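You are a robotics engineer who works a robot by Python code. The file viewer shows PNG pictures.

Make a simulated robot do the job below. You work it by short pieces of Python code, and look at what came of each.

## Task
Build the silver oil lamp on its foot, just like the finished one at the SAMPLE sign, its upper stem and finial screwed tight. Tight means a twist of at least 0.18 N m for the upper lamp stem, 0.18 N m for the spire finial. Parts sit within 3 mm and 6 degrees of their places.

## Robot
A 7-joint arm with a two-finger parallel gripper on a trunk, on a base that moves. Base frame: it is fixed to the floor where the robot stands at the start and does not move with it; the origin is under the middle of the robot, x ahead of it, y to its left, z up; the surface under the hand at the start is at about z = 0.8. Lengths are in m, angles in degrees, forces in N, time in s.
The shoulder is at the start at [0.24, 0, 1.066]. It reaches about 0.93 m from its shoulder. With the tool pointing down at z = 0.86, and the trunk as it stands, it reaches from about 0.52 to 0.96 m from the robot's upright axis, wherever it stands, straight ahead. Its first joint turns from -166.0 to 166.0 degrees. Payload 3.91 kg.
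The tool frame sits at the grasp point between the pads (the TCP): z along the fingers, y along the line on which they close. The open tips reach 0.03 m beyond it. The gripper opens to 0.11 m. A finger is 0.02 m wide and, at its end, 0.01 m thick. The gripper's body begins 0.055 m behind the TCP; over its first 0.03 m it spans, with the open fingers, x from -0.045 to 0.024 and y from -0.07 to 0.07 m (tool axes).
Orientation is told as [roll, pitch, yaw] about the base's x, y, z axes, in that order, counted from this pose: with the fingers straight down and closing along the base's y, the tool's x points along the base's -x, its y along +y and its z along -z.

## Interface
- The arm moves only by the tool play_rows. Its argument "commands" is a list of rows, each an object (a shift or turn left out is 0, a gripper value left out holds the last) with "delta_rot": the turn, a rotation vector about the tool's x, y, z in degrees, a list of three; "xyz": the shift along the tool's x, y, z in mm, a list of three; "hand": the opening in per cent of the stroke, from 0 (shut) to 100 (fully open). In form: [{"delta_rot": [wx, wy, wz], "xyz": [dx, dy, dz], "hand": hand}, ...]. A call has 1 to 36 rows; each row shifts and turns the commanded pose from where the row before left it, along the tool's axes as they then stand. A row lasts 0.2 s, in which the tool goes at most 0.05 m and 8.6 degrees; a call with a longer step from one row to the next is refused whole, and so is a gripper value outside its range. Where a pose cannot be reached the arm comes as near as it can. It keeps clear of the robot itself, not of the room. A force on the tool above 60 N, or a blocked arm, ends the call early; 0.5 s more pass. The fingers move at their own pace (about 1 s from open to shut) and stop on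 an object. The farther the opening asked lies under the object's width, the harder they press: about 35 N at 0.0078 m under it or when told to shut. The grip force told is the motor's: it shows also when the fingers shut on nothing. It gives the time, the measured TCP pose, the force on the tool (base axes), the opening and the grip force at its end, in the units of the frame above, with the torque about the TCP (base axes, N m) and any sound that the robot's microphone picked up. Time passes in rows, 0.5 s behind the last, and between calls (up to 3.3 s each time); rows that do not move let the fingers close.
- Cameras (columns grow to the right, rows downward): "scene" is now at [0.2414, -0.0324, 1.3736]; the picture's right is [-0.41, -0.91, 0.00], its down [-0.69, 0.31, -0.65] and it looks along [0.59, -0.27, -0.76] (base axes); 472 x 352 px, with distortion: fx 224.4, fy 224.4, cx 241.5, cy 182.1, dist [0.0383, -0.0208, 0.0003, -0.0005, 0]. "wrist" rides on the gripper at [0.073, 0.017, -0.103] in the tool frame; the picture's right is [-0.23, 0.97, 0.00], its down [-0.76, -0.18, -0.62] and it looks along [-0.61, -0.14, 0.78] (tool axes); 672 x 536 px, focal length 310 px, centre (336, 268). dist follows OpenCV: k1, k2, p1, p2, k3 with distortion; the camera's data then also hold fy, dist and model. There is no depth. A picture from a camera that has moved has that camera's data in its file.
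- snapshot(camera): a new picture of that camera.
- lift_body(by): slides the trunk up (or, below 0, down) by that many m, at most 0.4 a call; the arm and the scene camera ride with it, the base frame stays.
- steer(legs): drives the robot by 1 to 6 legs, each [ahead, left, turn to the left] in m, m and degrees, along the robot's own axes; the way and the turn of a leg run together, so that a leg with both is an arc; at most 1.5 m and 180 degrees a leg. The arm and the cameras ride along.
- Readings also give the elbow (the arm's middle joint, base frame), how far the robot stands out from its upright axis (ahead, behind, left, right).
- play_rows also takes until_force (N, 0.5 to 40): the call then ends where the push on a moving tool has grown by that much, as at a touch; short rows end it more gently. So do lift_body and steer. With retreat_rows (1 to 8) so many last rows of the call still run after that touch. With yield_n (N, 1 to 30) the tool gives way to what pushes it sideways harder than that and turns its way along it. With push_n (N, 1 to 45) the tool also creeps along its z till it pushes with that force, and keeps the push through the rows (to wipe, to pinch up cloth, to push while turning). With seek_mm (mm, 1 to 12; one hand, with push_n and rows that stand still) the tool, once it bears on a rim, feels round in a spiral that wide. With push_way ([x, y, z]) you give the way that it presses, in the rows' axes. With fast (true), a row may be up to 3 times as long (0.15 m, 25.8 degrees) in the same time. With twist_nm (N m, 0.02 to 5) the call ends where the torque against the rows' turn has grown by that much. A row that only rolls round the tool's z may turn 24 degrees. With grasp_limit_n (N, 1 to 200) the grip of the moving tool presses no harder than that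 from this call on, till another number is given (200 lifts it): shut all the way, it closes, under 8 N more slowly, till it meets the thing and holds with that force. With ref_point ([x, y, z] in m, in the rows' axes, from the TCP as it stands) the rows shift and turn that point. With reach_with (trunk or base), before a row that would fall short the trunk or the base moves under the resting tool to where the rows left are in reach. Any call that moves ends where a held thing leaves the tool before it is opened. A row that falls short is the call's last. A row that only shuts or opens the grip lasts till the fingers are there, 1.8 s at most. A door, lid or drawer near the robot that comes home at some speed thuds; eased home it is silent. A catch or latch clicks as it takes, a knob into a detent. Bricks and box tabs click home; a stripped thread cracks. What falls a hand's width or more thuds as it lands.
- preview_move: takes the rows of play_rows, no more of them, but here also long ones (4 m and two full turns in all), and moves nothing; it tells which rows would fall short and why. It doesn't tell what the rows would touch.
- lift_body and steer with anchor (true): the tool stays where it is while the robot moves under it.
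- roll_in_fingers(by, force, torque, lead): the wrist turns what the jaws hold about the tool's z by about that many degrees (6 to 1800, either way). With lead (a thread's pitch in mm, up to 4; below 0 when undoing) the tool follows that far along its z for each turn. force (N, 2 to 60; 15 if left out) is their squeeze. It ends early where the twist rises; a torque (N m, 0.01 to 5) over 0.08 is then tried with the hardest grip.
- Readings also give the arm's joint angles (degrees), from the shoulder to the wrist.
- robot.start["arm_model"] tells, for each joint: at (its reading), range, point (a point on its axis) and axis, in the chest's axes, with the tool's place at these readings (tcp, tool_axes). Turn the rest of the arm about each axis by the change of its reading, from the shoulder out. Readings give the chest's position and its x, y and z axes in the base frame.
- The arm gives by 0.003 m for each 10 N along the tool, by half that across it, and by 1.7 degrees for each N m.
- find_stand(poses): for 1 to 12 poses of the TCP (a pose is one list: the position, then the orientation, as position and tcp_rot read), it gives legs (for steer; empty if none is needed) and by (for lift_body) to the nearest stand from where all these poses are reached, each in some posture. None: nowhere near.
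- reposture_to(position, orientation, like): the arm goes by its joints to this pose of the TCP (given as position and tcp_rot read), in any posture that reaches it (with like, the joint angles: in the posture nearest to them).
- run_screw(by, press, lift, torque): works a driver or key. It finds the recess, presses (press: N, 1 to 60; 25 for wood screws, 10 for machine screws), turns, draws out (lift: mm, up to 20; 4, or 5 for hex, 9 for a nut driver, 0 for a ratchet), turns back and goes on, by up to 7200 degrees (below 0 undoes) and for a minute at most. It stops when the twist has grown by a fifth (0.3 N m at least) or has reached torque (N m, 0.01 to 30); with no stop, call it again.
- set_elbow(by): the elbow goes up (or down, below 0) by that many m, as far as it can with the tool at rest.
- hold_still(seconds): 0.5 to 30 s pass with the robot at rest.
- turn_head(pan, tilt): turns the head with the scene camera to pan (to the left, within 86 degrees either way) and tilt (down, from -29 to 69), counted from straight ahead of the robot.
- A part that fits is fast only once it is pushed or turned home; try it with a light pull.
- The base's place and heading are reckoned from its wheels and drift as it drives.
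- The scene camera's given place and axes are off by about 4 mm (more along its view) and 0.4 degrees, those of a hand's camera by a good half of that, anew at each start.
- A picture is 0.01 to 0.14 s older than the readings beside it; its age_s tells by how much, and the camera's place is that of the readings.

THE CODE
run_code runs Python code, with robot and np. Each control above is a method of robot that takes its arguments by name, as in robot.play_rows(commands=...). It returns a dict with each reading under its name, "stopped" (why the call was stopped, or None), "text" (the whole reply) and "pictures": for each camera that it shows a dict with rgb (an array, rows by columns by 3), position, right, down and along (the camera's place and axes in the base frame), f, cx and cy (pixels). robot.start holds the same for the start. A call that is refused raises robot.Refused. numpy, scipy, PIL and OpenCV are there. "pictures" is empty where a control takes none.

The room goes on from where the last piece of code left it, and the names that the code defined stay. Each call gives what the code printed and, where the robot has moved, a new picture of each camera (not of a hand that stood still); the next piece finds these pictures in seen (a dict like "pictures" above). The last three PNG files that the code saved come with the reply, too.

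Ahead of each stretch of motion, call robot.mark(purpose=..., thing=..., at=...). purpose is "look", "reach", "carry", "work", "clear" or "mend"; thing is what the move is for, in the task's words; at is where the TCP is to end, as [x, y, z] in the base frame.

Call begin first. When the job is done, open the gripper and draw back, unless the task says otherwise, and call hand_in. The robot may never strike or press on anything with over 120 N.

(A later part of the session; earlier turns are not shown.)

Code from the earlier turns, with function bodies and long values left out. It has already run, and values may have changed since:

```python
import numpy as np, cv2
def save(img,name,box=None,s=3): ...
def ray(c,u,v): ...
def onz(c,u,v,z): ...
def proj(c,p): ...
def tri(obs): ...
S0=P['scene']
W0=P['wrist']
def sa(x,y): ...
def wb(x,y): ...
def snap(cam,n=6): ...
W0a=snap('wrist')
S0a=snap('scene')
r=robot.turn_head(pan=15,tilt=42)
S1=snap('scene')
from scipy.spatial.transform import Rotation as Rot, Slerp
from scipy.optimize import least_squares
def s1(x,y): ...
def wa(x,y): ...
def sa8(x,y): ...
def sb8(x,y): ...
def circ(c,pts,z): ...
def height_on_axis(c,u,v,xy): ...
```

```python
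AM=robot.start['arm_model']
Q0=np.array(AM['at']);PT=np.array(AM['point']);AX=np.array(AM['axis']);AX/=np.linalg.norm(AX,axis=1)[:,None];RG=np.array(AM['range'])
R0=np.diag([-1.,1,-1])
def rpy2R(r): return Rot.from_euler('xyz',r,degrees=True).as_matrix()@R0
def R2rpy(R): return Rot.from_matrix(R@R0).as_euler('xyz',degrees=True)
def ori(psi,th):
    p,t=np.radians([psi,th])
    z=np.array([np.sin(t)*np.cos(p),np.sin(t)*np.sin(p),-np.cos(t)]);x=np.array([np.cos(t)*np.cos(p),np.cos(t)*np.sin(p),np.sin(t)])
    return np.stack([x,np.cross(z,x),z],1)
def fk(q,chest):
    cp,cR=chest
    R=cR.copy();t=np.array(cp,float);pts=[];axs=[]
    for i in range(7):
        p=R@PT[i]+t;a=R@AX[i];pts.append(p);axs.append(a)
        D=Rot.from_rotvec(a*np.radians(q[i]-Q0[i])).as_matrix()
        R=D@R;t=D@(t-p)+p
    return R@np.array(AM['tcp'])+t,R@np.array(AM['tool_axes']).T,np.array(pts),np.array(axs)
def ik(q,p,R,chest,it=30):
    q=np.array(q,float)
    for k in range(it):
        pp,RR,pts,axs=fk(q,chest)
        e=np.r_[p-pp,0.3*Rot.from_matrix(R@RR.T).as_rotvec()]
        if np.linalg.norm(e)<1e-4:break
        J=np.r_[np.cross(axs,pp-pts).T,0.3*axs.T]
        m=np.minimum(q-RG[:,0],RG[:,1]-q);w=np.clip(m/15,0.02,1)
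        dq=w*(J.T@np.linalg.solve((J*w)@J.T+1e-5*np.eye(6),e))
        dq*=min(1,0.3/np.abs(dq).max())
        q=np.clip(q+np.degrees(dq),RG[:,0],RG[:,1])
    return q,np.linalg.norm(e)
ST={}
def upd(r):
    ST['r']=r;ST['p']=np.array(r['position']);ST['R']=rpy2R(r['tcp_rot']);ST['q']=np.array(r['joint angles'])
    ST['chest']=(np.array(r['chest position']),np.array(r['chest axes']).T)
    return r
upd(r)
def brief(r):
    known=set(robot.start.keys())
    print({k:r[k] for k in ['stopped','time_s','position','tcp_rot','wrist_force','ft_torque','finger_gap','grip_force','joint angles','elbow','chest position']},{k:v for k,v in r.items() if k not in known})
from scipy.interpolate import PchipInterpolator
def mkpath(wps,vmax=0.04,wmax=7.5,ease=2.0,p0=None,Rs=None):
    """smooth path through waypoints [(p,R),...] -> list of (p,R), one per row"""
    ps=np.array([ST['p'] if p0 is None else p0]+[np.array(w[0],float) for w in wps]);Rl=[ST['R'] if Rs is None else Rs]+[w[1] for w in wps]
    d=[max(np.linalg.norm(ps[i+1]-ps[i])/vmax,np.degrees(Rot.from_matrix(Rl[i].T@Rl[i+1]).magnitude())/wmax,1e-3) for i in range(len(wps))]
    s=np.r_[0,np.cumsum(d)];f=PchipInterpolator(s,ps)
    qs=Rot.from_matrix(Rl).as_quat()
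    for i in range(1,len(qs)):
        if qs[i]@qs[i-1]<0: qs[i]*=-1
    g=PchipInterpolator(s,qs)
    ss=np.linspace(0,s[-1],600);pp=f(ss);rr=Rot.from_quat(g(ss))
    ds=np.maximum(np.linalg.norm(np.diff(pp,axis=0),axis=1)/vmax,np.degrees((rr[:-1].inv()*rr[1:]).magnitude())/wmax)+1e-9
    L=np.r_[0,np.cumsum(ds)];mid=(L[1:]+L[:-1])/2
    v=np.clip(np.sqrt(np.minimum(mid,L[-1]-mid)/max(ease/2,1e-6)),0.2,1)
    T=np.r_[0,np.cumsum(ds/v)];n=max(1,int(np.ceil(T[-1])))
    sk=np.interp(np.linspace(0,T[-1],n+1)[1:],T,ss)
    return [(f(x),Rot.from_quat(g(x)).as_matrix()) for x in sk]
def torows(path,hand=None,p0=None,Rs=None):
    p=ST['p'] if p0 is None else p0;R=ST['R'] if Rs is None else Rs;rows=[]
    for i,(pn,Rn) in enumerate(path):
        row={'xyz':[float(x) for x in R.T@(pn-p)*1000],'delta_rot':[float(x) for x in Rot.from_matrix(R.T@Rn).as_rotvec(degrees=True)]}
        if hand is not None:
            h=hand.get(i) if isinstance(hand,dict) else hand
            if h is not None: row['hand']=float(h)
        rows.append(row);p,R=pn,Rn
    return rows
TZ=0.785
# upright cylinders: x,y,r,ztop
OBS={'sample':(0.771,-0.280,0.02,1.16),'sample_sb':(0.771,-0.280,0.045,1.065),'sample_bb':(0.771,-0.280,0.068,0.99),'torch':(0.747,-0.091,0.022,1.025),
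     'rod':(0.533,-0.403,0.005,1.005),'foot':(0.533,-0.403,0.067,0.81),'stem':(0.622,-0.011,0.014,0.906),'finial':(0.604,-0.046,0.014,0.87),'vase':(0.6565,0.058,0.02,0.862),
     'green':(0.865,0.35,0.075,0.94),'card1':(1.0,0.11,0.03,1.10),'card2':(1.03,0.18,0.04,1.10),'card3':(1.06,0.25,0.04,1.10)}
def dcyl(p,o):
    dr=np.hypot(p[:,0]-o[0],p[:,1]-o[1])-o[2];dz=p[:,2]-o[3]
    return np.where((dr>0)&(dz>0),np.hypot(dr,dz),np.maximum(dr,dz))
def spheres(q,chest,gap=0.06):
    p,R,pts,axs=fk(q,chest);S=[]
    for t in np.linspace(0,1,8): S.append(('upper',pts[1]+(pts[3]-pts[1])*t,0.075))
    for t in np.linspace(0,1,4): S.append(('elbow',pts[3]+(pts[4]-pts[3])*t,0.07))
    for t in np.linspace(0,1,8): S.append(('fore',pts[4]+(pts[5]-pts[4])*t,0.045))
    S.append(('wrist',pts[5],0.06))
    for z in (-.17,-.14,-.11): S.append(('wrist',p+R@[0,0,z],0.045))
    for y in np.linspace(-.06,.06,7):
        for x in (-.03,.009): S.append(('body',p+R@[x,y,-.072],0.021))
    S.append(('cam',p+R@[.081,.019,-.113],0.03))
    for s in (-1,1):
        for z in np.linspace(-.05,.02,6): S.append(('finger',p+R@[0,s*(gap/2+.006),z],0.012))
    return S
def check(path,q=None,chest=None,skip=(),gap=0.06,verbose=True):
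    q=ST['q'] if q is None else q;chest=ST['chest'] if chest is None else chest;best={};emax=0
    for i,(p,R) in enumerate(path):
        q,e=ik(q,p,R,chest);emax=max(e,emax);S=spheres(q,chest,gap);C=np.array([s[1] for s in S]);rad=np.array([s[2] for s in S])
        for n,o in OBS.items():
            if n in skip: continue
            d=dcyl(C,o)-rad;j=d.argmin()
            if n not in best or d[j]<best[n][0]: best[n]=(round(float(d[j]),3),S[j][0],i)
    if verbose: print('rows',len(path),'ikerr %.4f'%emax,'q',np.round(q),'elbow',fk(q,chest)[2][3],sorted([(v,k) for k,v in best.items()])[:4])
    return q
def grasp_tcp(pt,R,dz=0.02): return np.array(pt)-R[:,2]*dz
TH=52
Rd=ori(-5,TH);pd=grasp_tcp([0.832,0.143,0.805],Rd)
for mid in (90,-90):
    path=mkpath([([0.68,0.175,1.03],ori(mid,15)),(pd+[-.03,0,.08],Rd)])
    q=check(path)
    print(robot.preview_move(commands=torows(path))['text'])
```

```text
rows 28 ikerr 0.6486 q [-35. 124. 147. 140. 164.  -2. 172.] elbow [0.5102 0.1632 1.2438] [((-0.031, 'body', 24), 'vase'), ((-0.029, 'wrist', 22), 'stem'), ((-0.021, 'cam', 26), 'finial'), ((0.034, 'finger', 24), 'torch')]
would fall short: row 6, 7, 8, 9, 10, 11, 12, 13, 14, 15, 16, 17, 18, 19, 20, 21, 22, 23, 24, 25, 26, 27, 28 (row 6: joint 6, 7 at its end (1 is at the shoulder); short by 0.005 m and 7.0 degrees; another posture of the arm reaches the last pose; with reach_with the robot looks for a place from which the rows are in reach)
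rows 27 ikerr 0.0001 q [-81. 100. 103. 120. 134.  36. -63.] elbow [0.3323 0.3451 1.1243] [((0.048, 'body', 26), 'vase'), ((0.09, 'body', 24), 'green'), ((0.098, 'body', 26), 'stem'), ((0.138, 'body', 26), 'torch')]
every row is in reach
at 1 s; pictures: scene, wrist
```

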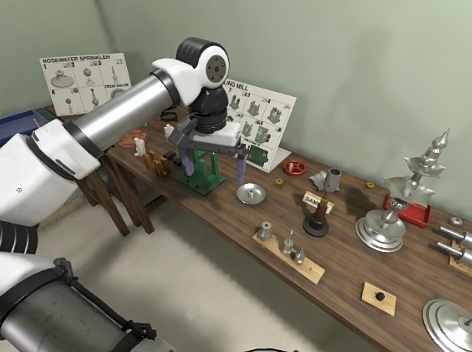

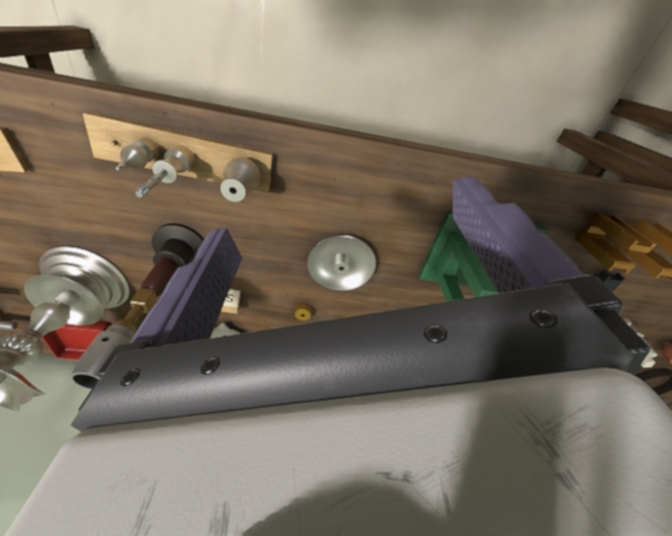

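```python
def chest_at(x,y,h,dz):
    Rz=Rot.from_euler('z',h,degrees=True).as_matrix()
    return (np.array([x,y,1.067+dz])+Rz@[0.14,0,0],Rz)
def simseq(chest):
    q=ST['q'];p,R=fk(q,chest)[:2]
    def go(name,wps,skip=()):
        nonlocal q,p,R
        path=mkpath(wps,p0=p,Rs=R);print(name,end=' ');q=check(path,q,chest,skip);p,R=path[-1]
    F=np.array([0.533,-0.403,0]);Rf=ori(-62,TH)
    def G(pt,psi,th=TH): R=ori(psi,th);return (grasp_tcp(pt,R),R)
    go('dish',[([0.68,0.175,1.03],ori(-90,15)),G([.832,.143,.87],-5),G([.832,.143,.805],-5)])
    go('foot',[G([.80,.14,.95],-10),G([.62,-.12,1.04],-40),G(F+[0,0,1.04],-62)],('rod',))
    go('down',[G(F+[0,0,.845],-62)],('foot',))
    go('vase',[G([.51,-.34,.88],-58),G([.60,-.03,.98],-25),G([.6565,.058,.93],-20),G([.6565,.058,.835],-20)],('vase',))
    go('foot',[G([.6565,.058,.95],-20),G([.6,-.15,1.06],-40),G(F+[0,0,1.06],-62),G(F+[0,0,.89],-62)],('rod','vase'))
    go('rib',[G(F+[0,0,1.08],-62),G([.68,-.67,1.08],-50,35),G([.686,-.684,.80],-40,35)])
    go('foot',[G([.68,-.67,1.08],-50,35),G(F+[0,0,1.08],-62,35)])
    go('spool',[G([.42,-.57,1.0],-70,10),G([.418,-.588,.80],-70,0)])
    go('foot',[G([.42,-.57,1.0],-70,0),G(F+[0,0,1.05],-62,0)])
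    go('big',[G([.7,-.1,1.12],-30,10),G([.95,-.11,1.05],-10,10),G([.965,-.117,.81],-10,10)])
    go('foot',[G([.95,-.11,1.05],-10,10),G([.7,-.1,1.12],-30,10),G(F+[0,0,1.1],-62,10)])
    go('bead',[G([.7,-.52,1.12],-50,10),G([.88,-.53,1.0],-30,25),G([.889,-.531,.80],-30,25)])
for st in [(0,0,0,0),(0,0,0,0.08),(0.03,-0.08,-24,0.08)]:
    print('---',st);simseq(chest_at(*st))
```

```text
elbow [0.5219 0.0953 1.2726] [((0.044, 'body', 0), 'vase'), ((0.063, 'finger', 11), 'torch'), ((0.075, 'body', 0), 'green'), ((0.107, 'wrist', 0), 'stem')]
down rows 7 ikerr 0.0000 q [  -6.  117.  121.  136.  163.   46. -113.] elbow [0.5698 0.0038 1.2156] [((0.019, 'finger', 6), 'rod'), ((0.13, 'body', 3), 'sample_bb'), ((0.139, 'elbow', 6), 'torch'), ((0.153, 'body', 1), 'sample_sb')]
vase rows 18 ikerr 0.1947 q [-90. 106. 116. 144. 163.  30. -80.] elbow [0.2747 0.3506 1.149 ] [((0.015, 'finger', 17), 'stem'), ((0.021, 'finger', 0), 'rod'), ((0.023, 'finger', 6), 'torch'), ((0.029, 'finger', 0), 'foot')]
foot rows 22 ikerr 0.0206 q [ -10.  122.  113.  138.  153.   44. -107.] elbow [0.5546 0.0247 1.2439] [((0.015, 'finger', 1), 'stem'), ((0.054, 'finger', 0), 'finial'), ((0.068, 'finger', 21), 'foot'), ((0.079, 'finger', 8), 'torch')]
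rib rows 22 ikerr 0.0001 q [ 45.  97. 134.  41.  79.  44. -52.] elbow [ 0.4757 -0.2734  1.0898] [((-0.002, 'elbow', 21), 'rod'), ((0.082, 'finger', 0), 'foot'), ((0.13, 'body', 0), 'sample_bb'), ((0.144, 'elbow', 20), 'sample_sb')]
foot rows 17 ikerr 0.0001 q [-20. 124.  75. 120.  79.  60. -49.] elbow [0.5272 0.0683 1.2761] [((0.009, 'elbow', 0), 'rod'), ((0.141, 'elbow', 0), 'sample_bb'), ((0.143, 'elbow', 1), 'sample_sb'), ((0.151, 'body', 0), 'foot')]
spool rows 13 ikerr 0.0000 q [ 44. 110. 127.  75.  57.  63. -34.] elbow [ 0.4676 -0.261   1.1715] [((0.061, 'finger', 1), 'rod'), ((0.098, 'body', 12), 'foot'), ((0.179, 'body', 0), 'sample_sb'), ((0.182, 'body', 0), 'sample')]
foot rows 12 ikerr 0.0000 q [  1. 124.  89.  95.  56.  88. -33.] elbow [ 0.5374 -0.0413  1.2687] [((0.035, 'finger', 9), 'rod'), ((0.108, 'body', 0), 'foot'), ((0.159, 'body', 11), 'sample_sb'), ((0.163, 'finger', 11), 'sample_bb')]
big rows 24 ikerr 0.0001 q [ -9.  98. 120.  43.  65.  67. -19.] elbow [0.5992 0.0277 1.0998] [((0.02, 'fore', 23), 'torch'), ((0.043, 'finger', 0), 'rod'), ((0.089, 'body', 20), 'sample_bb'), ((0.091, 'body', 12), 'sample')]
foot rows 24 ikerr 0.0001 q [ -5. 124.  79.  98.  61.  86. -36.] elbow [ 0.5366 -0.0106  1.2738] [((0.028, 'fore', 0), 'torch'), ((0.088, 'finger', 23), 'rod'), ((0.089, 'body', 0), 'sample_bb'), ((0.09, 'body', 10), 'sample')]
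bead rows 18 ikerr 0.0354 q [ 37.  89. 145.  10.  41.  56. -15.] elbow [ 0.5134 -0.2342  1.0318] [((0.019, 'fore', 17), 'sample_bb'), ((0.031, 'fore', 16), 'sample_sb'), ((0.056, 'fore', 16), 'sample'), ((0.061, 'elbow', 17), 'rod')]
--- (0, 0, 0, 0.08)
dish rows 28 ikerr 0.0001 q [-78.  72. 108. 106. 151.  37. -51.] elbow [0.3454 0.3249 1.0278] [((0.045, 'body', 26), 'vase'), ((0.074, 'body', 25), 'green'), ((0.103, 'wrist', 27), 'stem'), ((0.129, 'finger', 25), 'card1')]
foot rows 21 ikerr 0.0589 q [-20. 100.  88. 138. 131.  59. -72.] elbow [0.5849 0.0874 1.2122] [((0.044, 'body', 0), 'vase'), ((0.044, 'finger', 12), 'torch'), ((0.075, 'body', 0), 'green'), ((0.089, 'finger', 15), 'sample_bb')]
down rows 7 ikerr 0.0001 q [-23.  67. 110. 131. 164.  60. -62.] elbow [0.5537 0.0998 0.9971] [((0.019, 'finger', 6), 'rod'), ((0.032, 'elbow', 6), 'stem'), ((0.054, 'elbow', 6), 'finial'), ((0.086, 'elbow', 6), 'vase')]
vase rows 18 ikerr 0.1724 q [-106.   63.  116.  138.  145.   45.  -24.] elbow [0.1829 0.31   0.9695] [((-0.004, 'finger', 7), 'stem'), ((0.021, 'finger', 0), 'rod'), ((0.025, 'finger', 8), 'finial'), ((0.029, 'finger', 0), 'foot')]
foot rows 22 ikerr 0.0660 q [-22.  73. 105. 134. 157.  63. -63.] elbow [0.5693 0.095  1.0313] [((0.015, 'finger', 1), 'stem'), ((0.054, 'finger', 0), 'finial'), ((0.054, 'finger', 9), 'torch'), ((0.068, 'finger', 21), 'foot')]
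rib rows 22 ikerr 0.0000 q [ 44.  77.  91.  31. 121.  51. -47.] elbow [ 0.4666 -0.2692  1.063 ] [((-0.028, 'elbow', 21), 'rod'), ((0.068, 'elbow', 0), 'stem'), ((0.082, 'finger', 0), 'foot'), ((0.097, 'elbow', 0), 'finial')]
foot rows 17 ikerr 0.0001 q [-12.  94.  73. 126. 104.  80. -54.] elbow [0.5973 0.0411 1.1853] [((-0.02, 'elbow', 0), 'rod'), ((0.099, 'elbow', 9), 'sample'), ((0.118, 'elbow', 3), 'sample_sb'), ((0.119, 'elbow', 1), 'sample_bb')]
spool rows 13 ikerr 0.0000 q [ 37.  81.  97.  71.  97.  81. -39.] elbow [ 0.5023 -0.2416  1.0863] [((0.008, 'elbow', 12), 'rod'), ((0.098, 'body', 12), 'foot'), ((0.147, 'upper', 9), 'sample_sb'), ((0.148, 'elbow', 4), 'sample')]
foot rows 12 ikerr 0.0000 q [  3.  98.  78. 101.  80. 100. -43.] elbow [ 0.5931 -0.0533  1.2045] [((0.015, 'elbow', 0), 'rod'), ((0.108, 'body', 0), 'foot'), ((0.125, 'elbow', 9), 'sample'), ((0.15, 'upper', 1), 'sample_sb')]
big rows 24 ikerr 0.0001 q [-10.  78.  84.  37. 105.  75. -18.] elbow [0.5939 0.0247 1.0763] [((0.006, 'fore', 23), 'torch'), ((0.043, 'finger', 0), 'rod'), ((0.089, 'body', 20), 'sample_bb'), ((0.091, 'body', 12), 'sample')]
foot rows 24 ikerr 0.0001 q [ -1. 101.  72. 106.  81.  97. -45.] elbow [ 0.5918 -0.0281  1.2264] [((0.013, 'fore', 0), 'torch'), ((0.088, 'finger', 23), 'rod'), ((0.089, 'body', 0), 'sample_bb'), ((0.09, 'body', 10), 'sample')]
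bead rows 18 ikerr 0.0417 q [ 39.  78.  96.   2.  90.  53. -14.] elbow [ 0.49   -0.2485  1.0659] [((0.019, 'fore', 17), 'sample_bb'), ((0.037, 'fore', 17), 'sample_sb'), ((0.056, 'elbow', 17), 'rod'), ((0.062, 'fore', 17), 'sample')]
--- (0.03, -0.08, -24, 0.08)
dish rows 32 ikerr 0.0001 q [-111.   70.  100.   88.  110.   28.   -0.] elbow [0.3017 0.1568 1.0195] [((0.045, 'body', 30), 'vase'), ((0.074, 'body', 29), 'green'), ((0.093, 'finger', 5), 'torch'), ((0.1, 'body', 0), 'sample')]
foot rows 21 ikerr 0.1257 q [-86.  92.  82. 147. 116.  50. -46.] elbow [0.4494 0.1231 1.1664] [((0.044, 'body', 0), 'vase'), ((0.048, 'finger', 18), 'sample_sb'), ((0.063, 'finger', 11), 'torch'), ((0.063, 'finger', 18), 'sample_bb')]
down rows 7 ikerr 0.1118 q [-90.  69. 125. 147. 158.  46. -37.] elbow [0.4081 0.1125 1.0006] [((-0.011, 'finger', 4), 'rod'), ((0.054, 'finger', 1), 'sample_bb'), ((0.074, 'body', 1), 'sample_sb'), ((0.099, 'body', 1), 'sample')]
vase rows 18 ikerr 0.1680 q [-124.  102.  128.  120.  162.   -1.  -62.] elbow [0.2148 0.1784 1.2008] [((0.001, 'finger', 0), 'rod'), ((0.002, 'finger', 1), 'foot'), ((0.015, 'finger', 17), 'stem'), ((0.028, 'finger', 5), 'finial')]
foot rows 22 ikerr 0.1491 q [-80.  90. 120. 147. 164.  42. -64.] elbow [0.4779 0.1021 1.1291] [((0.015, 'finger', 1), 'stem'), ((0.051, 'finger', 21), 'foot'), ((0.052, 'finger', 18), 'sample_bb'), ((0.054, 'finger', 0), 'finial')]
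rib rows 22 ikerr 0.1206 q [  0. 108. 141.  88. 117.  32. -97.] elbow [ 0.56   -0.341   1.2343] [((0.005, 'finger', 0), 'rod'), ((0.054, 'finger', 2), 'sample_bb'), ((0.065, 'finger', 0), 'foot'), ((0.071, 'body', 2), 'sample_sb')]
foot rows 17 ikerr 0.0001 q [-83. 124.  71. 146.  77.  42. -38.] elbow [0.4268 0.0578 1.3565] [((0.069, 'finger', 16), 'rod'), ((0.141, 'elbow', 0), 'sample'), ((0.151, 'body', 0), 'foot'), ((0.151, 'elbow', 0), 'sample_sb')]
spool rows 13 ikerr 0.0000 q [  6. 117. 135. 112.  73.  41. -53.] elbow [ 0.5226 -0.3659  1.2907] [((0.061, 'finger', 1), 'rod'), ((0.098, 'body', 12), 'foot'), ((0.179, 'body', 0), 'sample_sb'), ((0.182, 'body', 0), 'sample')]
foot rows 12 ikerr 0.0000 q [-56. 124.  83. 127.  59.  75. -31.] elbow [ 0.519  -0.0496  1.3512] [((0.035, 'finger', 9), 'rod'), ((0.108, 'body', 0), 'foot'), ((0.159, 'body', 11), 'sample_sb'), ((0.163, 'finger', 11), 'sample_bb')]
big rows 24 ikerr 0.0001 q [-49.  93. 123.  46.  64.  59.  -6.] elbow [ 0.5884 -0.0519  1.1462] [((0.021, 'fore', 23), 'torch'), ((0.043, 'finger', 0), 'rod'), ((0.089, 'body', 20), 'sample_bb'), ((0.091, 'body', 12), 'sample')]
foot rows 24 ikerr 0.0001 q [-65. 124.  72. 130.  58.  72. -30.] elbow [ 0.4906 -0.0094  1.3574] [((0.032, 'fore', 0), 'torch'), ((0.088, 'finger', 23), 'rod'), ((0.089, 'body', 0), 'sample_bb'), ((0.09, 'body', 10), 'sample')]
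bead rows 18 ikerr 0.0000 q [-17. 100. 136.  63.  73.  35. -37.] elbow [ 0.6025 -0.2456  1.1846] [((0.0, 'elbow', 16), 'sample'), ((0.016, 'elbow', 17), 'sample_sb'), ((0.051, 'fore', 17), 'sample_bb'), ((0.091, 'finger', 0), 'rod')]
at 1 s; pictures: none, as the robot has not moved
```

```python
def play(path,hand=None,extra=(),**kw):
    rows=torows(path,hand)+list(extra)
    r=upd(robot.play_rows(commands=rows,**kw));brief(r)
    if len(path): print('err mm',(ST['p']-path[-1][0])*1000,'deg',Rot.from_matrix(ST['R']@path[-1][1].T).as_rotvec(degrees=True))
    return r
def G(pt,psi,th=None,dz=0.02):
    R=ori(psi,TH if th is None else th);return (grasp_tcp(pt,R,dz),R)
path=mkpath([([0.69,0.175,1.02],ori(-90,18)),G([.825,.143,.865],-8)])
check(path);print(robot.preview_move(commands=torows(path))['text'])
robot.mark(purpose="reach",thing="drip dish of the lamp",at=[float(x) for x in G([.832,.143,.805],-8)[0]])
r=play(path,hand={8:36})
print(r['text'])
VW={}
def wsnap(name,n=6):
    c=snap('wrist',n);c['tp']=ST['p'].copy();c['tR']=ST['R'].copy();VW[name]=c;return c
W1=wsnap('dish_pre');save(W1['rgb'],'a.png',(136,60,536,380),3)
```

```text
rows 26 ikerr 0.0001 q [-78.  98. 105. 115. 133.  32. -57.] elbow [0.3504 0.3419 1.109 ] [((0.049, 'body', 25), 'vase'), ((0.068, 'body', 22), 'green'), ((0.114, 'body', 24), 'stem'), ((0.138, 'finger', 25), 'card1')]
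every row is in reach
{'stopped': None, 'time_s': 7.1, 'position': [0.8083, 0.1456, 0.8783], 'tcp_rot': [-0.1, 51.8, 171.9], 'wrist_force': [0.4, -0.2, -0.2], 'ft_torque': [0.02, -0.01, 0.05], 'finger_gap': 0.0396, 'grip_force': 0.0, 'joint angles': [-78.6, 93.7, 102.1, 114.9, 131.0, 35.8, -51.8], 'elbow': [0.3477, 0.347, 1.0831], 'chest position': [0.1393, -0.001, 1.069]} {"joints allow a turn about the tool's z of": [280.0, -180.0]}
err mm [-1.0932  0.4066  0.9868] deg [ 0.0891  0.1894 -0.0213]
time_s: 7.1
position: [0.8083, 0.1456, 0.8783]
tcp_rot: [-0.1, 51.8, 171.9]
wrist_force: [0.4, -0.2, -0.2]
ft_torque: [0.02, -0.01, 0.05]
finger_gap: 0.0396
grip_force: 0.0
joint angles: [-78.6, 93.7, 102.1, 114.9, 131.0, 35.8, -51.8]
elbow: [0.3477, 0.347, 1.0831]
joints allow a turn about the tool's z of: [280.0, -180.0]
trunk travel left (down, up): [-0.581, 0.101]
robot x, y, heading: [0.0013, -0.0002, 0.0]
stands out: [0.842, 0.34, 0.416, 0.34]
chest position: [0.1393, -0.001, 1.069]
chest axes: [[1.0, 0.0, 0.0001], [0.0, 1.0, 0.0], [-0.0001, 0.0, 1.0]]
head pan, tilt: [15.0, 42.1]
at 7 s; pictures: scene, wrist, a.png
```

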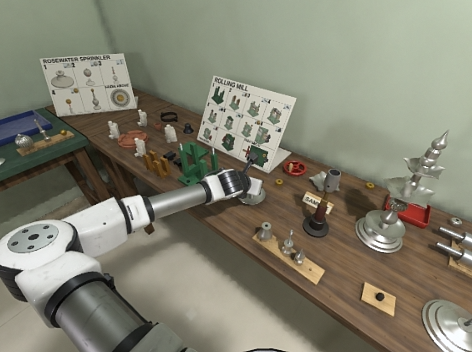

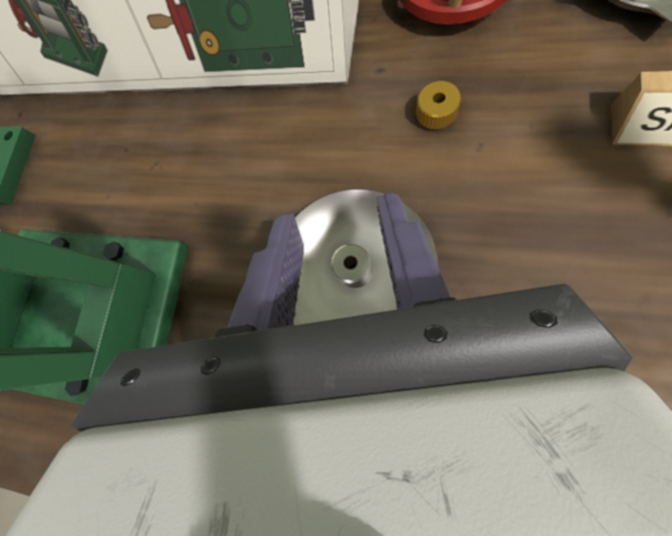

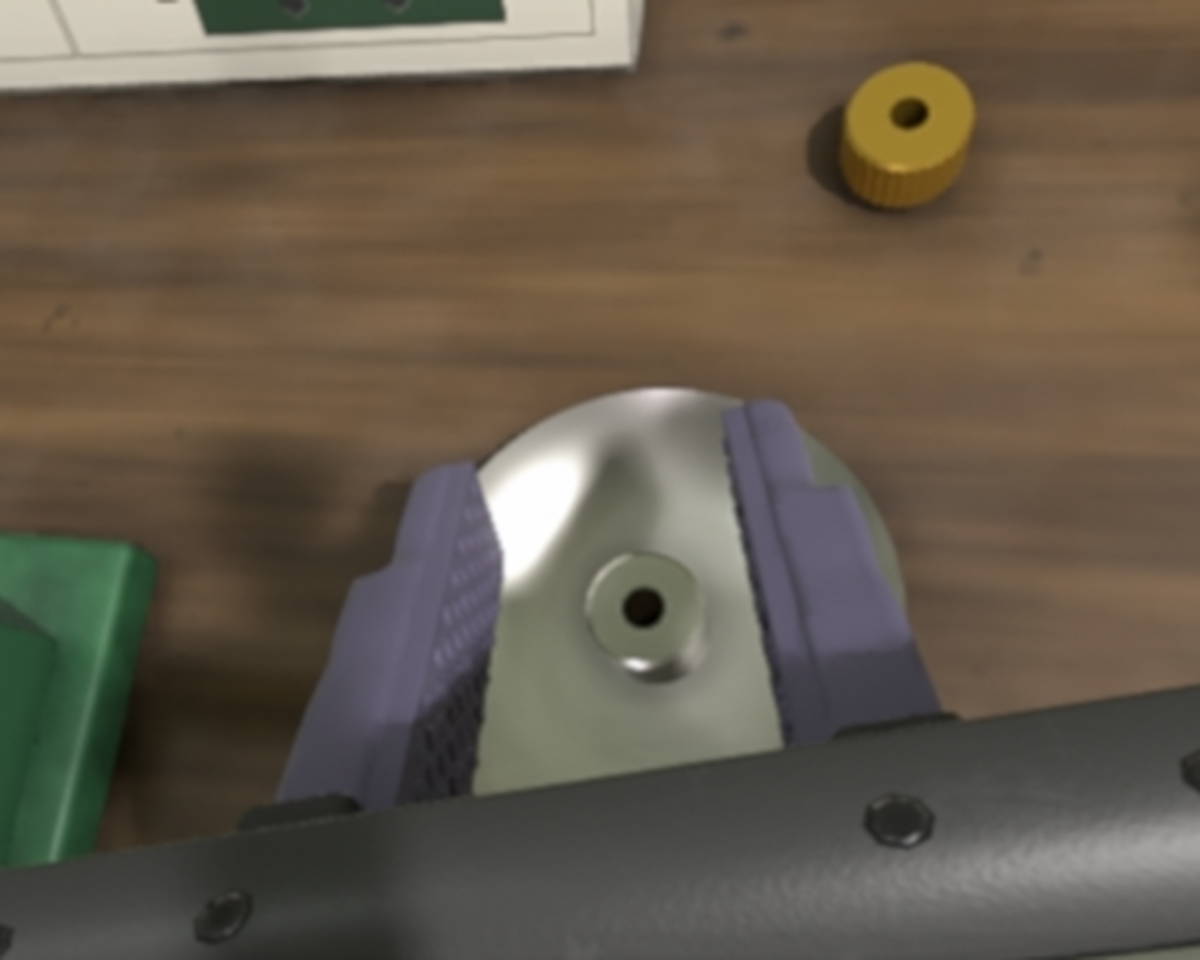

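```python
def cr(box,s): return lambda x,y:(box[0]+x/s-.5,box[1]+y/s-.5)
c1=cr((136,60),3);w5=cr((100,120),5)
print(W1['position'],W1['tR'].T@(W1['position']-W1['tp']),W1['tR'].T@np.array([W1['right'],W1['down'],W1['along']]).T)
print('hub',tri([(W0,*w5(1207,742)),(W1,*c1(643,607))]))
print('yellow',tri([(W0,*wb(908,705)),(W1,*c1(909,112))]))
print('knot',tri([(W0,*w5(1305,410)),(W1,*c1(55,318))]))
print('green corner',tri([(W0,420,277),(W1,*c1(150,548))]))
print('sign',tri([(W0,*wb(722,631)),(W1,615,143)]),tri([(W0,*wb(712,698)),(W1,640,71)]))
for z in (.80,.81,.82):
    print(z,circ(W1,[c1(*p) for p in [(586,607),(643,551),(703,607),(643,663)]],z),circ(W1,[c1(*p) for p in [(623,607),(643,587),(664,607),(643,627)]],z),circ(W1,[c1(*p) for p in [(478,465),(560,408),(660,388),(740,398),(860,490),(905,600)]],z),
    circ(W0,[w5(*p) for p in [(1037,715),(1210,574),(1382,715),(1210,855),(1090,612),(1330,815)]],z))
# finger corners in the picture
for y in (-.0198,.0198):
    for x in (.01,-.01):
        print(x,y,(proj(W1,ST['p']+ST['R']@[x,y,.03])[0]+.5-[136,60])*3)
save(W0a['rgb'],'a.png',(200,150,520,340),4)
```

```text
[0.7709 0.1319 0.9976] [ 0.072   0.0187 -0.1014] [[-0.2257 -0.7617 -0.6074]
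 [ 0.9743 -0.1763 -0.141 ]
 [ 0.0003 -0.6237  0.7817]]
hub (array([0.8178, 0.1439, 0.8281]), [array([-1.2, -0.3]), array([-3.1, -0.4])])
yellow (array([0.8907, 0.0651, 0.8384]), [array([ 0.2, -0.1]), array([ 0.6, -0.5])])
knot (array([0.7197, 0.1652, 0.9658]), [array([-20.4,  73.6]), array([   9.3, 1052.2])])
green corner (array([0.8819, 0.2594, 0.8016]), [array([-1.7, -2.1]), array([-5.2, -3.4])])
sign (array([ 0.8422, -0.0296,  0.8065]), [array([ 0.3, -0.5]), array([ 1.6, -1.5])]) (array([ 0.87  , -0.0424,  0.8278]), [array([ 0.3, -0.8]), array([ 2.1, -2.8])])
0.8 (array([0.8248, 0.1437, 0.0129]), np.float64(0.00015557735511593368)) (array([0.8247, 0.1439, 0.0046]), np.float64(1.1889769026488493e-05)) (array([0.8219, 0.1448, 0.0553]), np.float64(0.0004336342387674108)) (array([0.8339, 0.1431, 0.0551]), np.float64(0.0010047514742948654))
0.81 (array([0.8221, 0.1431, 0.0122]), np.float64(0.000147704004635707)) (array([0.8219, 0.1433, 0.0043]), np.float64(1.1288059545222842e-05)) (array([0.8193, 0.1441, 0.0525]), np.float64(0.0004116891865230399)) (array([0.8263, 0.1446, 0.0537]), np.float64(0.0009786472552690134))
0.82 (array([0.8193, 0.1425, 0.0116]), np.float64(0.00013983065413599068)) (array([0.8192, 0.1427, 0.0041]), np.float64(1.0686350065421298e-05)) (array([0.8167, 0.1435, 0.0497]), np.float64(0.00038974413415510806)) (array([0.8187, 0.1462, 0.0522]), np.float64(0.0009525430364580659))
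0.01 -0.0198 [452.3065 447.7743]
-0.01 -0.0198 [490.3197 551.0089]
0.01 0.0198 [701.8894 394.4675]
-0.01 0.0198 [721.3991 505.7333]
at 7 s; pictures: a.png
```

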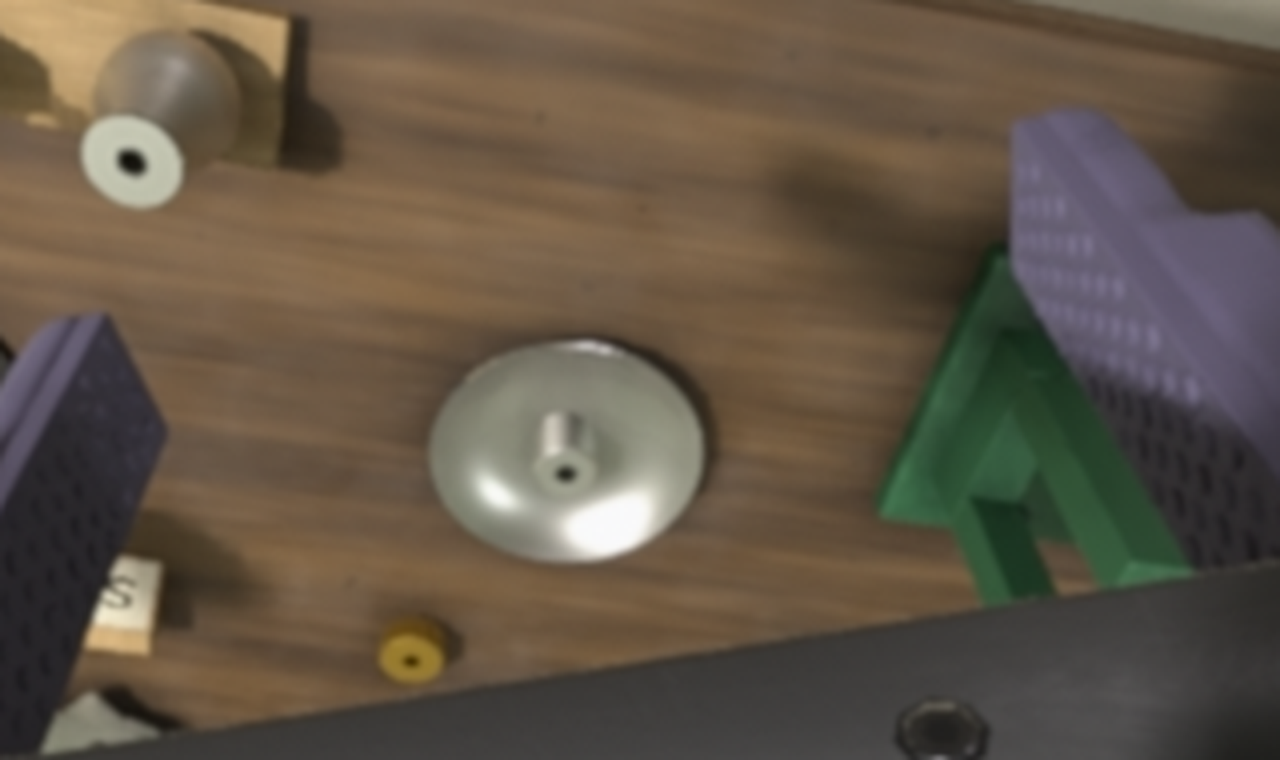

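```python
w4=cr((200,150),4)
W0a['tp']=np.array(robot.start['position']);W0a['tR']=rpy2R(robot.start['tcp_rot'])
VW['W0']=W0a;VW['S0']=S0a;VW['S1']=S1;VW['W1']=W1
print(W0a['tR'].T@(W0a['position']-W0a['tp']))
PTS={
'hub':{'S0':sa(148,591),'S1':s1(753,577),'W0':w5(1207,742),'W1':c1(643.5,607)},
'vase':{'S0':sa(273,685),'S1':s1(799,676),'W0':w5(665,352)},
'stemtip':{'S0':sa(372,652),'W0':w5(195,370)},
'fintip':{'S0':sa(443,685),'W0':w5(86,243)},
'yellow':{'S0':sa(250,490),'S1':s1(837,543),'W0':w4(411,661),'W1':c1(909,112)},
'torch':{'S0':sa(409,361),'S1':s1(1004,516),'W0':wa(520,900)},
'knotA':{'W0':w4(351,581),'W1':c1(1031,262)},
'signA':{'W0':w4(162,562),'W1':(614,143.5),'S0':sa(375,523)},
'card':{'S0':sa(188,482),'S1':s1(806,519),'W1':c1(636,69)},
'green':{'S1':s1(677,538),'W0':w4(880,516),'W1':c1(153,545)},
}
FING=[(0.1102,-1,1,w4(105,315)),(0.1102,-1,-1,w4(167,432)),(0.1102,1,1,w4(1013,125)),(0.1102,1,-1,w4(1012,262)),
      (0.0396,-1,1,c1(473,462)),(0.0396,-1,-1,c1(503,550)),(0.0396,1,1,c1(724,409))]
CT={'position':W1['tR'].T@(W1['position']-W1['tp']),'right':W1['tR'].T@W1['right'],'down':W1['tR'].T@W1['down'],'along':W1['tR'].T@W1['along'],'f':W1['f'],'cx':W1['cx'],'cy':W1['cy']}
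CAL={'w':np.zeros(6),'s':np.zeros(6)}
def cal(c,x=None):
    if x is None: x=CAL['s' if 'dist' in c else 'w']
    M=np.array([c['right'],c['down'],c['along']]).T
    M2=M@Rot.from_rotvec(x[3:]).as_matrix();d=dict(c)
    d['position']=np.array(c['position'])+M@x[:3];d['right'],d['down'],d['along']=M2.T
    return d
XYZ={}
def BA(show=True):
    names=[n for n in PTS if len(PTS[n])>1]
    X0=np.array([tri([(cal(VW[v]),*uv) for v,uv in PTS[n].items()])[0] for n in names])
    def res(x,det=False):
        cams={v:cal(c,x[6:12] if 'dist' in c else x[:6]) for v,c in VW.items()};out=[];D={}
        for i,n in enumerate(names):
            for v,uv in PTS[n].items():
                e=proj(cams[v],x[15+3*i:18+3*i])[0]-uv;out+=list(e/0.6);D.setdefault(n,{})[v]=np.round(e,1).tolist()
        ct=cal(CT,x[:6])
        for g,sy,sx,uv in FING:
            e=proj(ct,[sx*x[12],sy*(g/2+x[14]),x[13]])[0]-uv;out+=list(e/0.8);D.setdefault('fing',[]).append(np.round(e,1).tolist())
        out+=list(x[:3]/.0025)+list(x[3:6]/.005)+list(x[6:9]/np.array([.004,.004,.007]))+list(x[9:12]/.007)+[(x[12]-.009)/.002,(x[13]-.03)/.001,x[14]/.0007]
        return D if det else np.array(out)
    f=least_squares(res,np.r_[CAL['w'],CAL['s'],.009,.03,0,X0.ravel()],loss='soft_l1',x_scale=.001)
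    x=f.x;CAL['w']=x[:6];CAL['s']=x[6:12];sd=np.sqrt(np.diag(np.linalg.inv(f.jac.T@f.jac)))
    print('w',x[:3]*1e3,np.degrees(x[3:6]),'sd',sd[:3]*1e3,np.degrees(sd[3:6]));print('s',x[6:9]*1e3,np.degrees(x[9:12]),'fing',x[12:15])
    D=res(x,True)
    for i,n in enumerate(names):
        XYZ[n]=x[15+3*i:18+3*i]
        if show is True or (show and n in show): print(n,XYZ[n],np.round(sd[15+3*i:18+3*i]*1e3,1),D[n])
    if show is True: print(D['fing'])
BA()
for z in (.80,.81,.82):
    print(z,circ(cal(W1),[c1(*p) for p in [(478,465),(560,408),(660,388),(740,398),(860,490),(905,600)]],z),
    circ(cal(W0),[w5(*p) for p in [(1037,715),(1210,574),(1382,715),(1210,855),(1090,612),(1330,815)]],z))
```

```text
[ 0.0724  0.0177 -0.1042]
w [-3.0295 -0.3004 -4.0606] [ 0.283   0.1365 -0.0759] sd [0.4355 0.994  1.7229] [0.1545 0.1075 0.1763]
s [-0.4545 -1.1294  1.2748] [ 0.1978 -0.1965 -0.3074] fing [0.0091 0.0306 0.0005]
hub [0.8212 0.1443 0.8201] [1.5 0.5 3.2] {'S0': [-0.7, 0.2], 'S1': [-0.3, -0.8], 'W0': [0.8, -0.2], 'W1': [0.4, -0.1]}
vase [0.651  0.0585 0.8686] [1.4 1.2 3.2] {'S0': [-0.1, 0.1], 'S1': [0.2, -0.1], 'W0': [0.0, -0.0]}
stemtip [ 0.6184 -0.0103  0.9127] [1.3 1.8 3. ] {'S0': [0.1, -0.9], 'W0': [0.1, -0.2]}
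fintip [ 0.6    -0.0441  0.8753] [1.2 1.9 3.1] {'S0': [-0.0, 0.1], 'W0': [-0.0, 0.1]}
yellow [0.9147 0.0541 0.8127] [3.4 1.6 4.3] {'S0': [0.1, 0.2], 'S1': [0.3, -0.1], 'W0': [0.5, 0.3], 'W1': [0.1, 0.1]}
torch [ 0.7408 -0.0873  1.024 ] [2.  2.1 2.2] {'S0': [-0.0, 0.7], 'S1': [0.1, 0.0], 'W0': [0.0, 0.2]}
knotA [0.8796 0.0348 0.7928] [3.3 2.5 5.6] {'W0': [-0.0, 0.0], 'W1': [-0.0, 0.0]}
signA [ 0.8478 -0.0384  0.7975] [1.7 2.  3.1] {'W0': [-0.0, 0.4], 'W1': [-0.0, 0.1], 'S0': [0.2, -0.2]}
card [0.9677 0.1058 0.7977] [6.9 1.  7.1] {'S0': [0.1, -0.1], 'S1': [-0.5, 0.2], 'W1': [0.0, -0.0]}
green [0.8825 0.2601 0.8003] [2.1 1.8 3.6] {'S1': [0.1, -0.1], 'W0': [-0.5, -2.1], 'W1': [-0.2, -0.2]}
[[0.1, -0.4], [-0.6, -1.3], [0.1, -0.4], [0.1, 0.1], [-0.3, 0.3], [0.4, 1.2], [-1.2, 0.7]]
0.8 (array([0.8242, 0.1465, 0.0566]), np.float64(0.0004584505245390849)) (array([0.83  , 0.1421, 0.0552]), np.float64(0.0009006931458361012))
0.81 (array([0.8215, 0.1459, 0.0538]), np.float64(0.0004357668126694081)) (array([0.8225, 0.1436, 0.0538]), np.float64(0.0008774729752279095))
0.82 (array([0.8189, 0.1453, 0.051 ]), np.float64(0.0004130831008164054)) (array([0.8149, 0.1451, 0.0524]), np.float64(0.0008542528047523895))
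at 7 s; pictures: none, as the robot has not moved
```

```python
path=mkpath([G([.8212,.1448,.84],-8),G([.8212,.1448,.8205],-8)],vmax=0.02)
r=play(path,hand={0:31},until_force=3)
W2=wsnap('W2');save(W2['rgb'],'a.png',(186,110,486,350),4)
print(W2['position'],W2['tR'].T@(W2['position']-W2['tp']))
```

```text
{'stopped': None, 'time_s': 9.4, 'position': [0.8071, 0.1464, 0.8343], 'tcp_rot': [-0.3, 52.3, 171.8], 'wrist_force': [-0.1, 0.2, 0.1], 'ft_torque': [-0.02, 0.04, 0.05], 'finger_gap': 0.0344, 'grip_force': 0.1, 'joint angles': [-78.9, 88.0, 105.2, 113.7, 138.5, 35.2, -52.8], 'elbow': [0.3424, 0.3467, 1.0441], 'chest position': [0.1401, 0.0001, 1.0653]} {"joints allow a turn about the tool's z of": [270.0, -180.0]}
err mm [ 1.5068 -0.5934  1.4868] deg [ 0.14   -0.3229  0.0369]
[0.7672 0.1347 0.9559] [ 0.0731  0.0167 -0.1044]
at 9 s; pictures: scene, wrist, a.png
```

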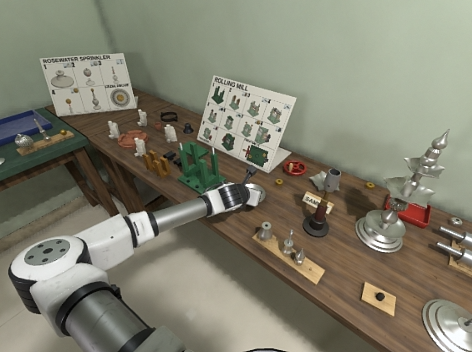

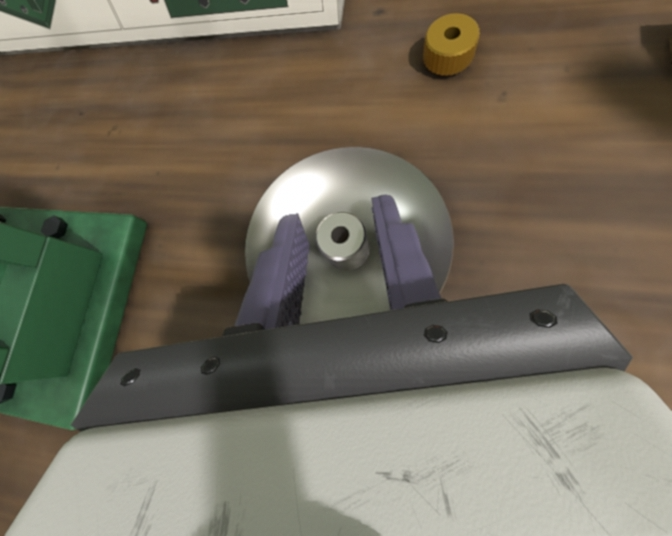

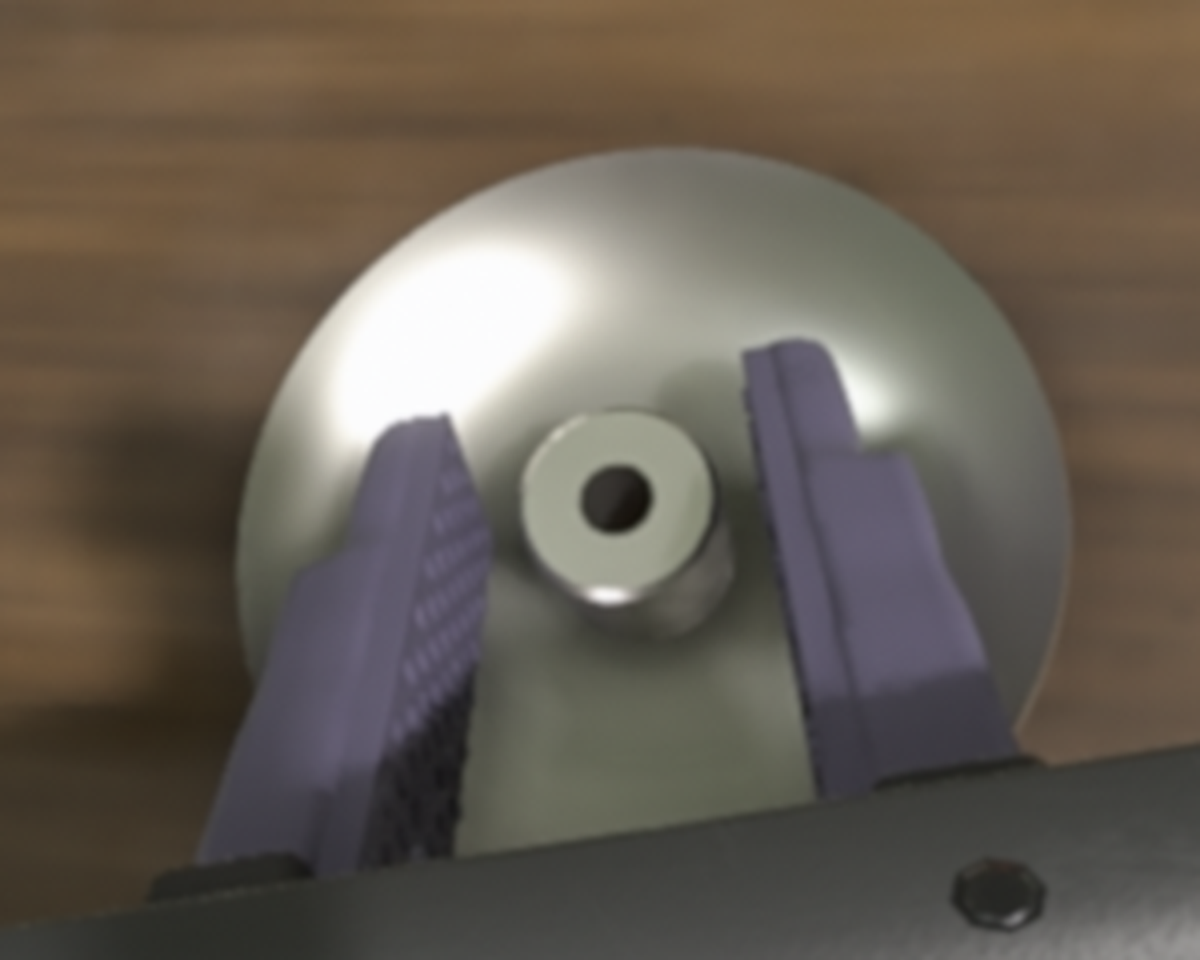

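```python
c2=cr((186,110),4)
PTS['hub']['W2']=c2(616.5,499);PTS['yellow']['W2']=(452.3,32.3);PTS['knotA']['W2']=(502.5,95.5);PTS['card']['W2']=(341,26)
PTS['knotB']={'W1':c1(732,30),'W2':(380,11)};PTS['green']['W2']=(145,218)
FING+=[(0.0344,-1,1,c2(449,414)),(0.0344,-1,-1,c2(491,535)),(0.0344,1,1,c2(742,353))]
BA()
def edgefit(c,center,rad,z,search=4,angs=None,sign=0):
    """refine a horizontal circle by strongest radial edge; returns fit and image points"""
    g=cv2.GaussianBlur(c['rgb'].astype(np.float32),(0,0),0.6);cc=cal(c);pts=[]
    from scipy.ndimage import map_coordinates as mc
    for a in (np.radians(angs) if angs is not None else np.linspace(0,2*np.pi,48,endpoint=False)):
        e=np.array([np.cos(a),np.sin(a),0]);P0=np.r_[center[:2],z]
        u=proj(cc,P0+rad*e)[0];n=proj(cc,P0+rad*1.01*e)[0]-u;n/=np.linalg.norm(n)
        t=np.arange(-search,search+.01,.1);uv=u+t[:,None]*n
        pr=np.stack([mc(g[...,k],[uv[:,1],uv[:,0]],order=3,prefilter=False) for k in range(3)],1)
        gr=np.gradient(pr,axis=0);s=np.linalg.norm(gr,axis=1) if sign==0 else sign*gr.sum(1)
        j=s.argmax()
        if 0<j<len(t)-1: pts.append(uv[j])
    return rcirc(cc,pts,z),pts
def rcirc(cc,pts,z):
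    Q=np.array([onz(cc,*p,z)[:2] for p in pts])
    f=least_squares(lambda x:np.linalg.norm(Q-x[:2],axis=1)-x[2],[*Q.mean(0),Q.std()*1.4],loss='cauchy',f_scale=.0002) if False else None
    x0=least_squares(lambda x:np.linalg.norm(Q-x[:2],axis=1)-x[2],[*Q.mean(0),.01]).x
    return least_squares(lambda x:np.linalg.norm(Q-x[:2],axis=1)-x[2],x0,loss='cauchy',f_scale=.0002).x
h=XYZ['hub']
for rad,z0 in ((.0041,.821),(.0115,.821),(.0538,.811)):
    E=[edgefit(c,h,rad,z0,search=3 if rad<.02 else 6)[1] for c in (W1,W2)]
    for z in (z0-.01,z0,z0+.01): print(rad,z,[rcirc(cal(c),e,z)*1e3 for c,e in zip((W1,W2),E)])
print(fk(ST['q'],ST['chest'])[0],ST['p'],W2['position']-ST['R']@[.073,.017,-.103])
```

```text
w [-3.463  -0.0478 -5.6802] [0.1228 0.2636 0.0328] sd [0.3963 0.858  1.3815] [0.1333 0.1095 0.1627]
s [ 0.3636 -0.9866 -0.1678] [ 0.3625 -0.4625 -0.4511] fing [0.0091 0.0297 0.0008]
hub [0.8192 0.145  0.8255] [1.3 0.8 2.6] {'S0': [-0.2, -0.1], 'S1': [0.2, -0.9], 'W0': [0.6, -0.1], 'W1': [-1.1, -0.1], 'W2': [2.4, 0.1]}
vase [0.6502 0.0601 0.8724] [1.4 1.2 2.9] {'S0': [-0.0, -0.0], 'S1': [0.3, -0.2], 'W0': [0.1, -0.1]}
stemtip [ 0.6179 -0.0086  0.9158] [1.2 1.7 2.7] {'S0': [0.1, -0.9], 'W0': [0.1, -0.2]}
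fintip [ 0.5998 -0.0423  0.8782] [1.1 1.9 2.9] {'S0': [-0.0, 0.2], 'W0': [-0.0, 0.1]}
yellow [0.9072 0.058  0.8228] [2.5 1.2 2.7] {'S0': [-0.4, 0.3], 'S1': [0.0, -0.3], 'W0': [0.7, 0.2], 'W1': [-0.5, -0.6], 'W2': [1.2, 0.5]}
torch [ 0.7386 -0.0846  1.027 ] [1.9 2.  1.9] {'S0': [0.0, 1.1], 'S1': [-0.0, 0.2], 'W0': [0.0, 0.3]}
knotA [0.8735 0.0397 0.8044] [3.  2.4 4.6] {'W0': [0.5, 0.7], 'W1': [-0.5, -0.8], 'W2': [0.7, 1.0]}
signA [ 0.8448 -0.035   0.8029] [1.4 1.7 2.6] {'W0': [0.2, 0.1], 'W1': [0.0, 0.0], 'S0': [0.2, 0.1]}
card [0.9538 0.108  0.8122] [2.8 0.7 2.6] {'S0': [-0.2, 0.0], 'S1': [-0.6, 0.1], 'W1': [-0.7, -0.1], 'W2': [0.8, 0.1]}
green [0.8802 0.2608 0.8045] [1.8 1.6 2.6] {'S1': [0.6, 0.1], 'W0': [-0.3, -2.8], 'W1': [-3.5, 0.5], 'W2': [0.3, -0.7]}
knotB [0.9568 0.0824 0.8092] [2.8 0.9 2.6] {'W1': [-0.6, 0.0], 'W2': [0.4, -0.0]}
[[0.2, -0.3], [-0.5, -1.2], [-0.0, -0.4], [0.0, -0.1], [-0.5, 0.5], [0.2, 1.3], [-0.8, 0.6], [-0.0, -0.1], [-0.2, -0.1], [-0.4, -0.2]]
0.0041 0.8109999999999999 [array([822.7989, 145.2729,   4.3855]), array([825.3275, 147.0428,   4.786 ])]
0.0041 0.821 [array([820.0814, 144.7163,   4.1579]), array([821.4428, 146.4   ,   4.4689])]
0.0041 0.831 [array([817.3639, 144.1598,   3.9303]), array([817.5581, 145.7571,   4.1519])]
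0.0115 0.8109999999999999 [array([822.5916, 145.3669,  12.9425]), array([824.081 , 146.6206,  12.7037])]
0.0115 0.821 [array([819.8841, 144.8039,  12.2699]), array([820.2745, 146.0065,  11.8591])]
0.0115 0.831 [array([817.177 , 144.2408,  11.5968]), array([816.4689, 145.3923,  11.0148])]
0.0538 0.801 [array([821.253 , 145.3845,  57.283 ]), array([825.4044, 147.0078,  57.9076])]
0.0538 0.811 [array([818.7498, 144.8572,  54.4529]), array([821.7485, 146.4053,  54.3158])]
0.0538 0.8210000000000001 [array([816.2469, 144.3309,  51.6222]), array([818.0926, 145.8028,  50.7239])]
[0.8068 0.147  0.832 ] [0.8071 0.1464 0.8343] [0.8061 0.1468 0.8352]
at 9 s; pictures: none, as the robot has not moved
```

```python
def Kof(c): return np.array([[c['f'],0,c['cx']],[0,c['f'],c['cy']],[0,0,1.]])
def Hplane(c,z):
    Rm=np.array([c['right'],c['down'],c['along']]);t=Rm@(np.array([0,0,z])-c['position'])
    return Kof(c)@np.stack([Rm[:,0],Rm[:,1],t],1)
def woodmask(c,er=7):
    a=cv2.GaussianBlur(c['rgb'].astype(np.float32),(0,0),1)+1
    rg=a[...,0]/a[...,1];gb=a[...,1]/a[...,2]
    m=((rg>1.12)&(rg<1.5)&(gb>1.1)&(gb<1.75)&(a[...,0]<165)&(a[...,0]>50)).astype(np.uint8)
    return cv2.erode(m,np.ones((2*er+1,2*er+1),np.uint8),borderValue=0)
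def hp(c):
    g=np.log(c['rgb'].astype(np.float32).mean(2)+5);return cv2.GaussianBlur(g,(0,0),0.8)-cv2.GaussianBlur(g,(0,0),4)
from scipy.ndimage import map_coordinates as mc
def relpose(A,B,z):
    a,b=cal(A),cal(B);ma,mb=woodmask(A),woodmask(B);ga,gb=hp(A),hp(B)
    v,u=np.nonzero(ma);sel=np.arange(len(u))%2==0;u,v=u[sel],v[sel]
    X=np.linalg.inv(Hplane(a,z))@np.stack([u,v,np.ones_like(u)]);X=np.c_[(X[:2]/X[2]).T,np.full(len(u),z)]
    uv=proj(b,X);ok=mc(mb.astype(float),[uv[:,1],uv[:,0]],order=0)>.5;X=X[ok];u=u[ok];v=v[ok]
    def camb(x):
        d=dict(b);D=Rot.from_rotvec(x[3:]).as_matrix();d['position']=b['position']+x[:3]
        for k in('right','down','along'): d[k]=D@b[k]
        return d
    x=np.zeros(6)
    for s in (2.5,1,0.3):
        fa=cv2.GaussianBlur(ga,(0,0),s)[v,u];fb=cv2.GaussianBlur(gb,(0,0),s).astype(float)
        def res(x):
            w=proj(camb(x),X);return np.r_[mc(fb,[w[:,1],w[:,0]],order=1,mode='nearest')-fa]
        f=least_squares(res,x,x_scale=.001,loss='soft_l1',f_scale=.01);x=f.x
    return x[:3]*1e3,np.degrees(x[3:]),len(X),f.fun.std()/fa.std()
for z in (.79,.80): print(z,relpose(W1,W2,z))
print((cal(W2)['position']-cal(W1)['position'])*1e3)
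```

```text
0.79 (array([-0.2978, -1.4543, -4.753 ]), array([ 0.0369, -0.0108, -0.0585]), 40388, np.float64(0.35404491518843073))
0.8 (array([-0.0439, -1.5622, -2.5293]), array([ 0.0514,  0.0117, -0.0567]), 39933, np.float64(0.34188326918196604))
[ -3.7629   2.787  -41.6994]
at 9 s; pictures: none, as the robot has not moved
```

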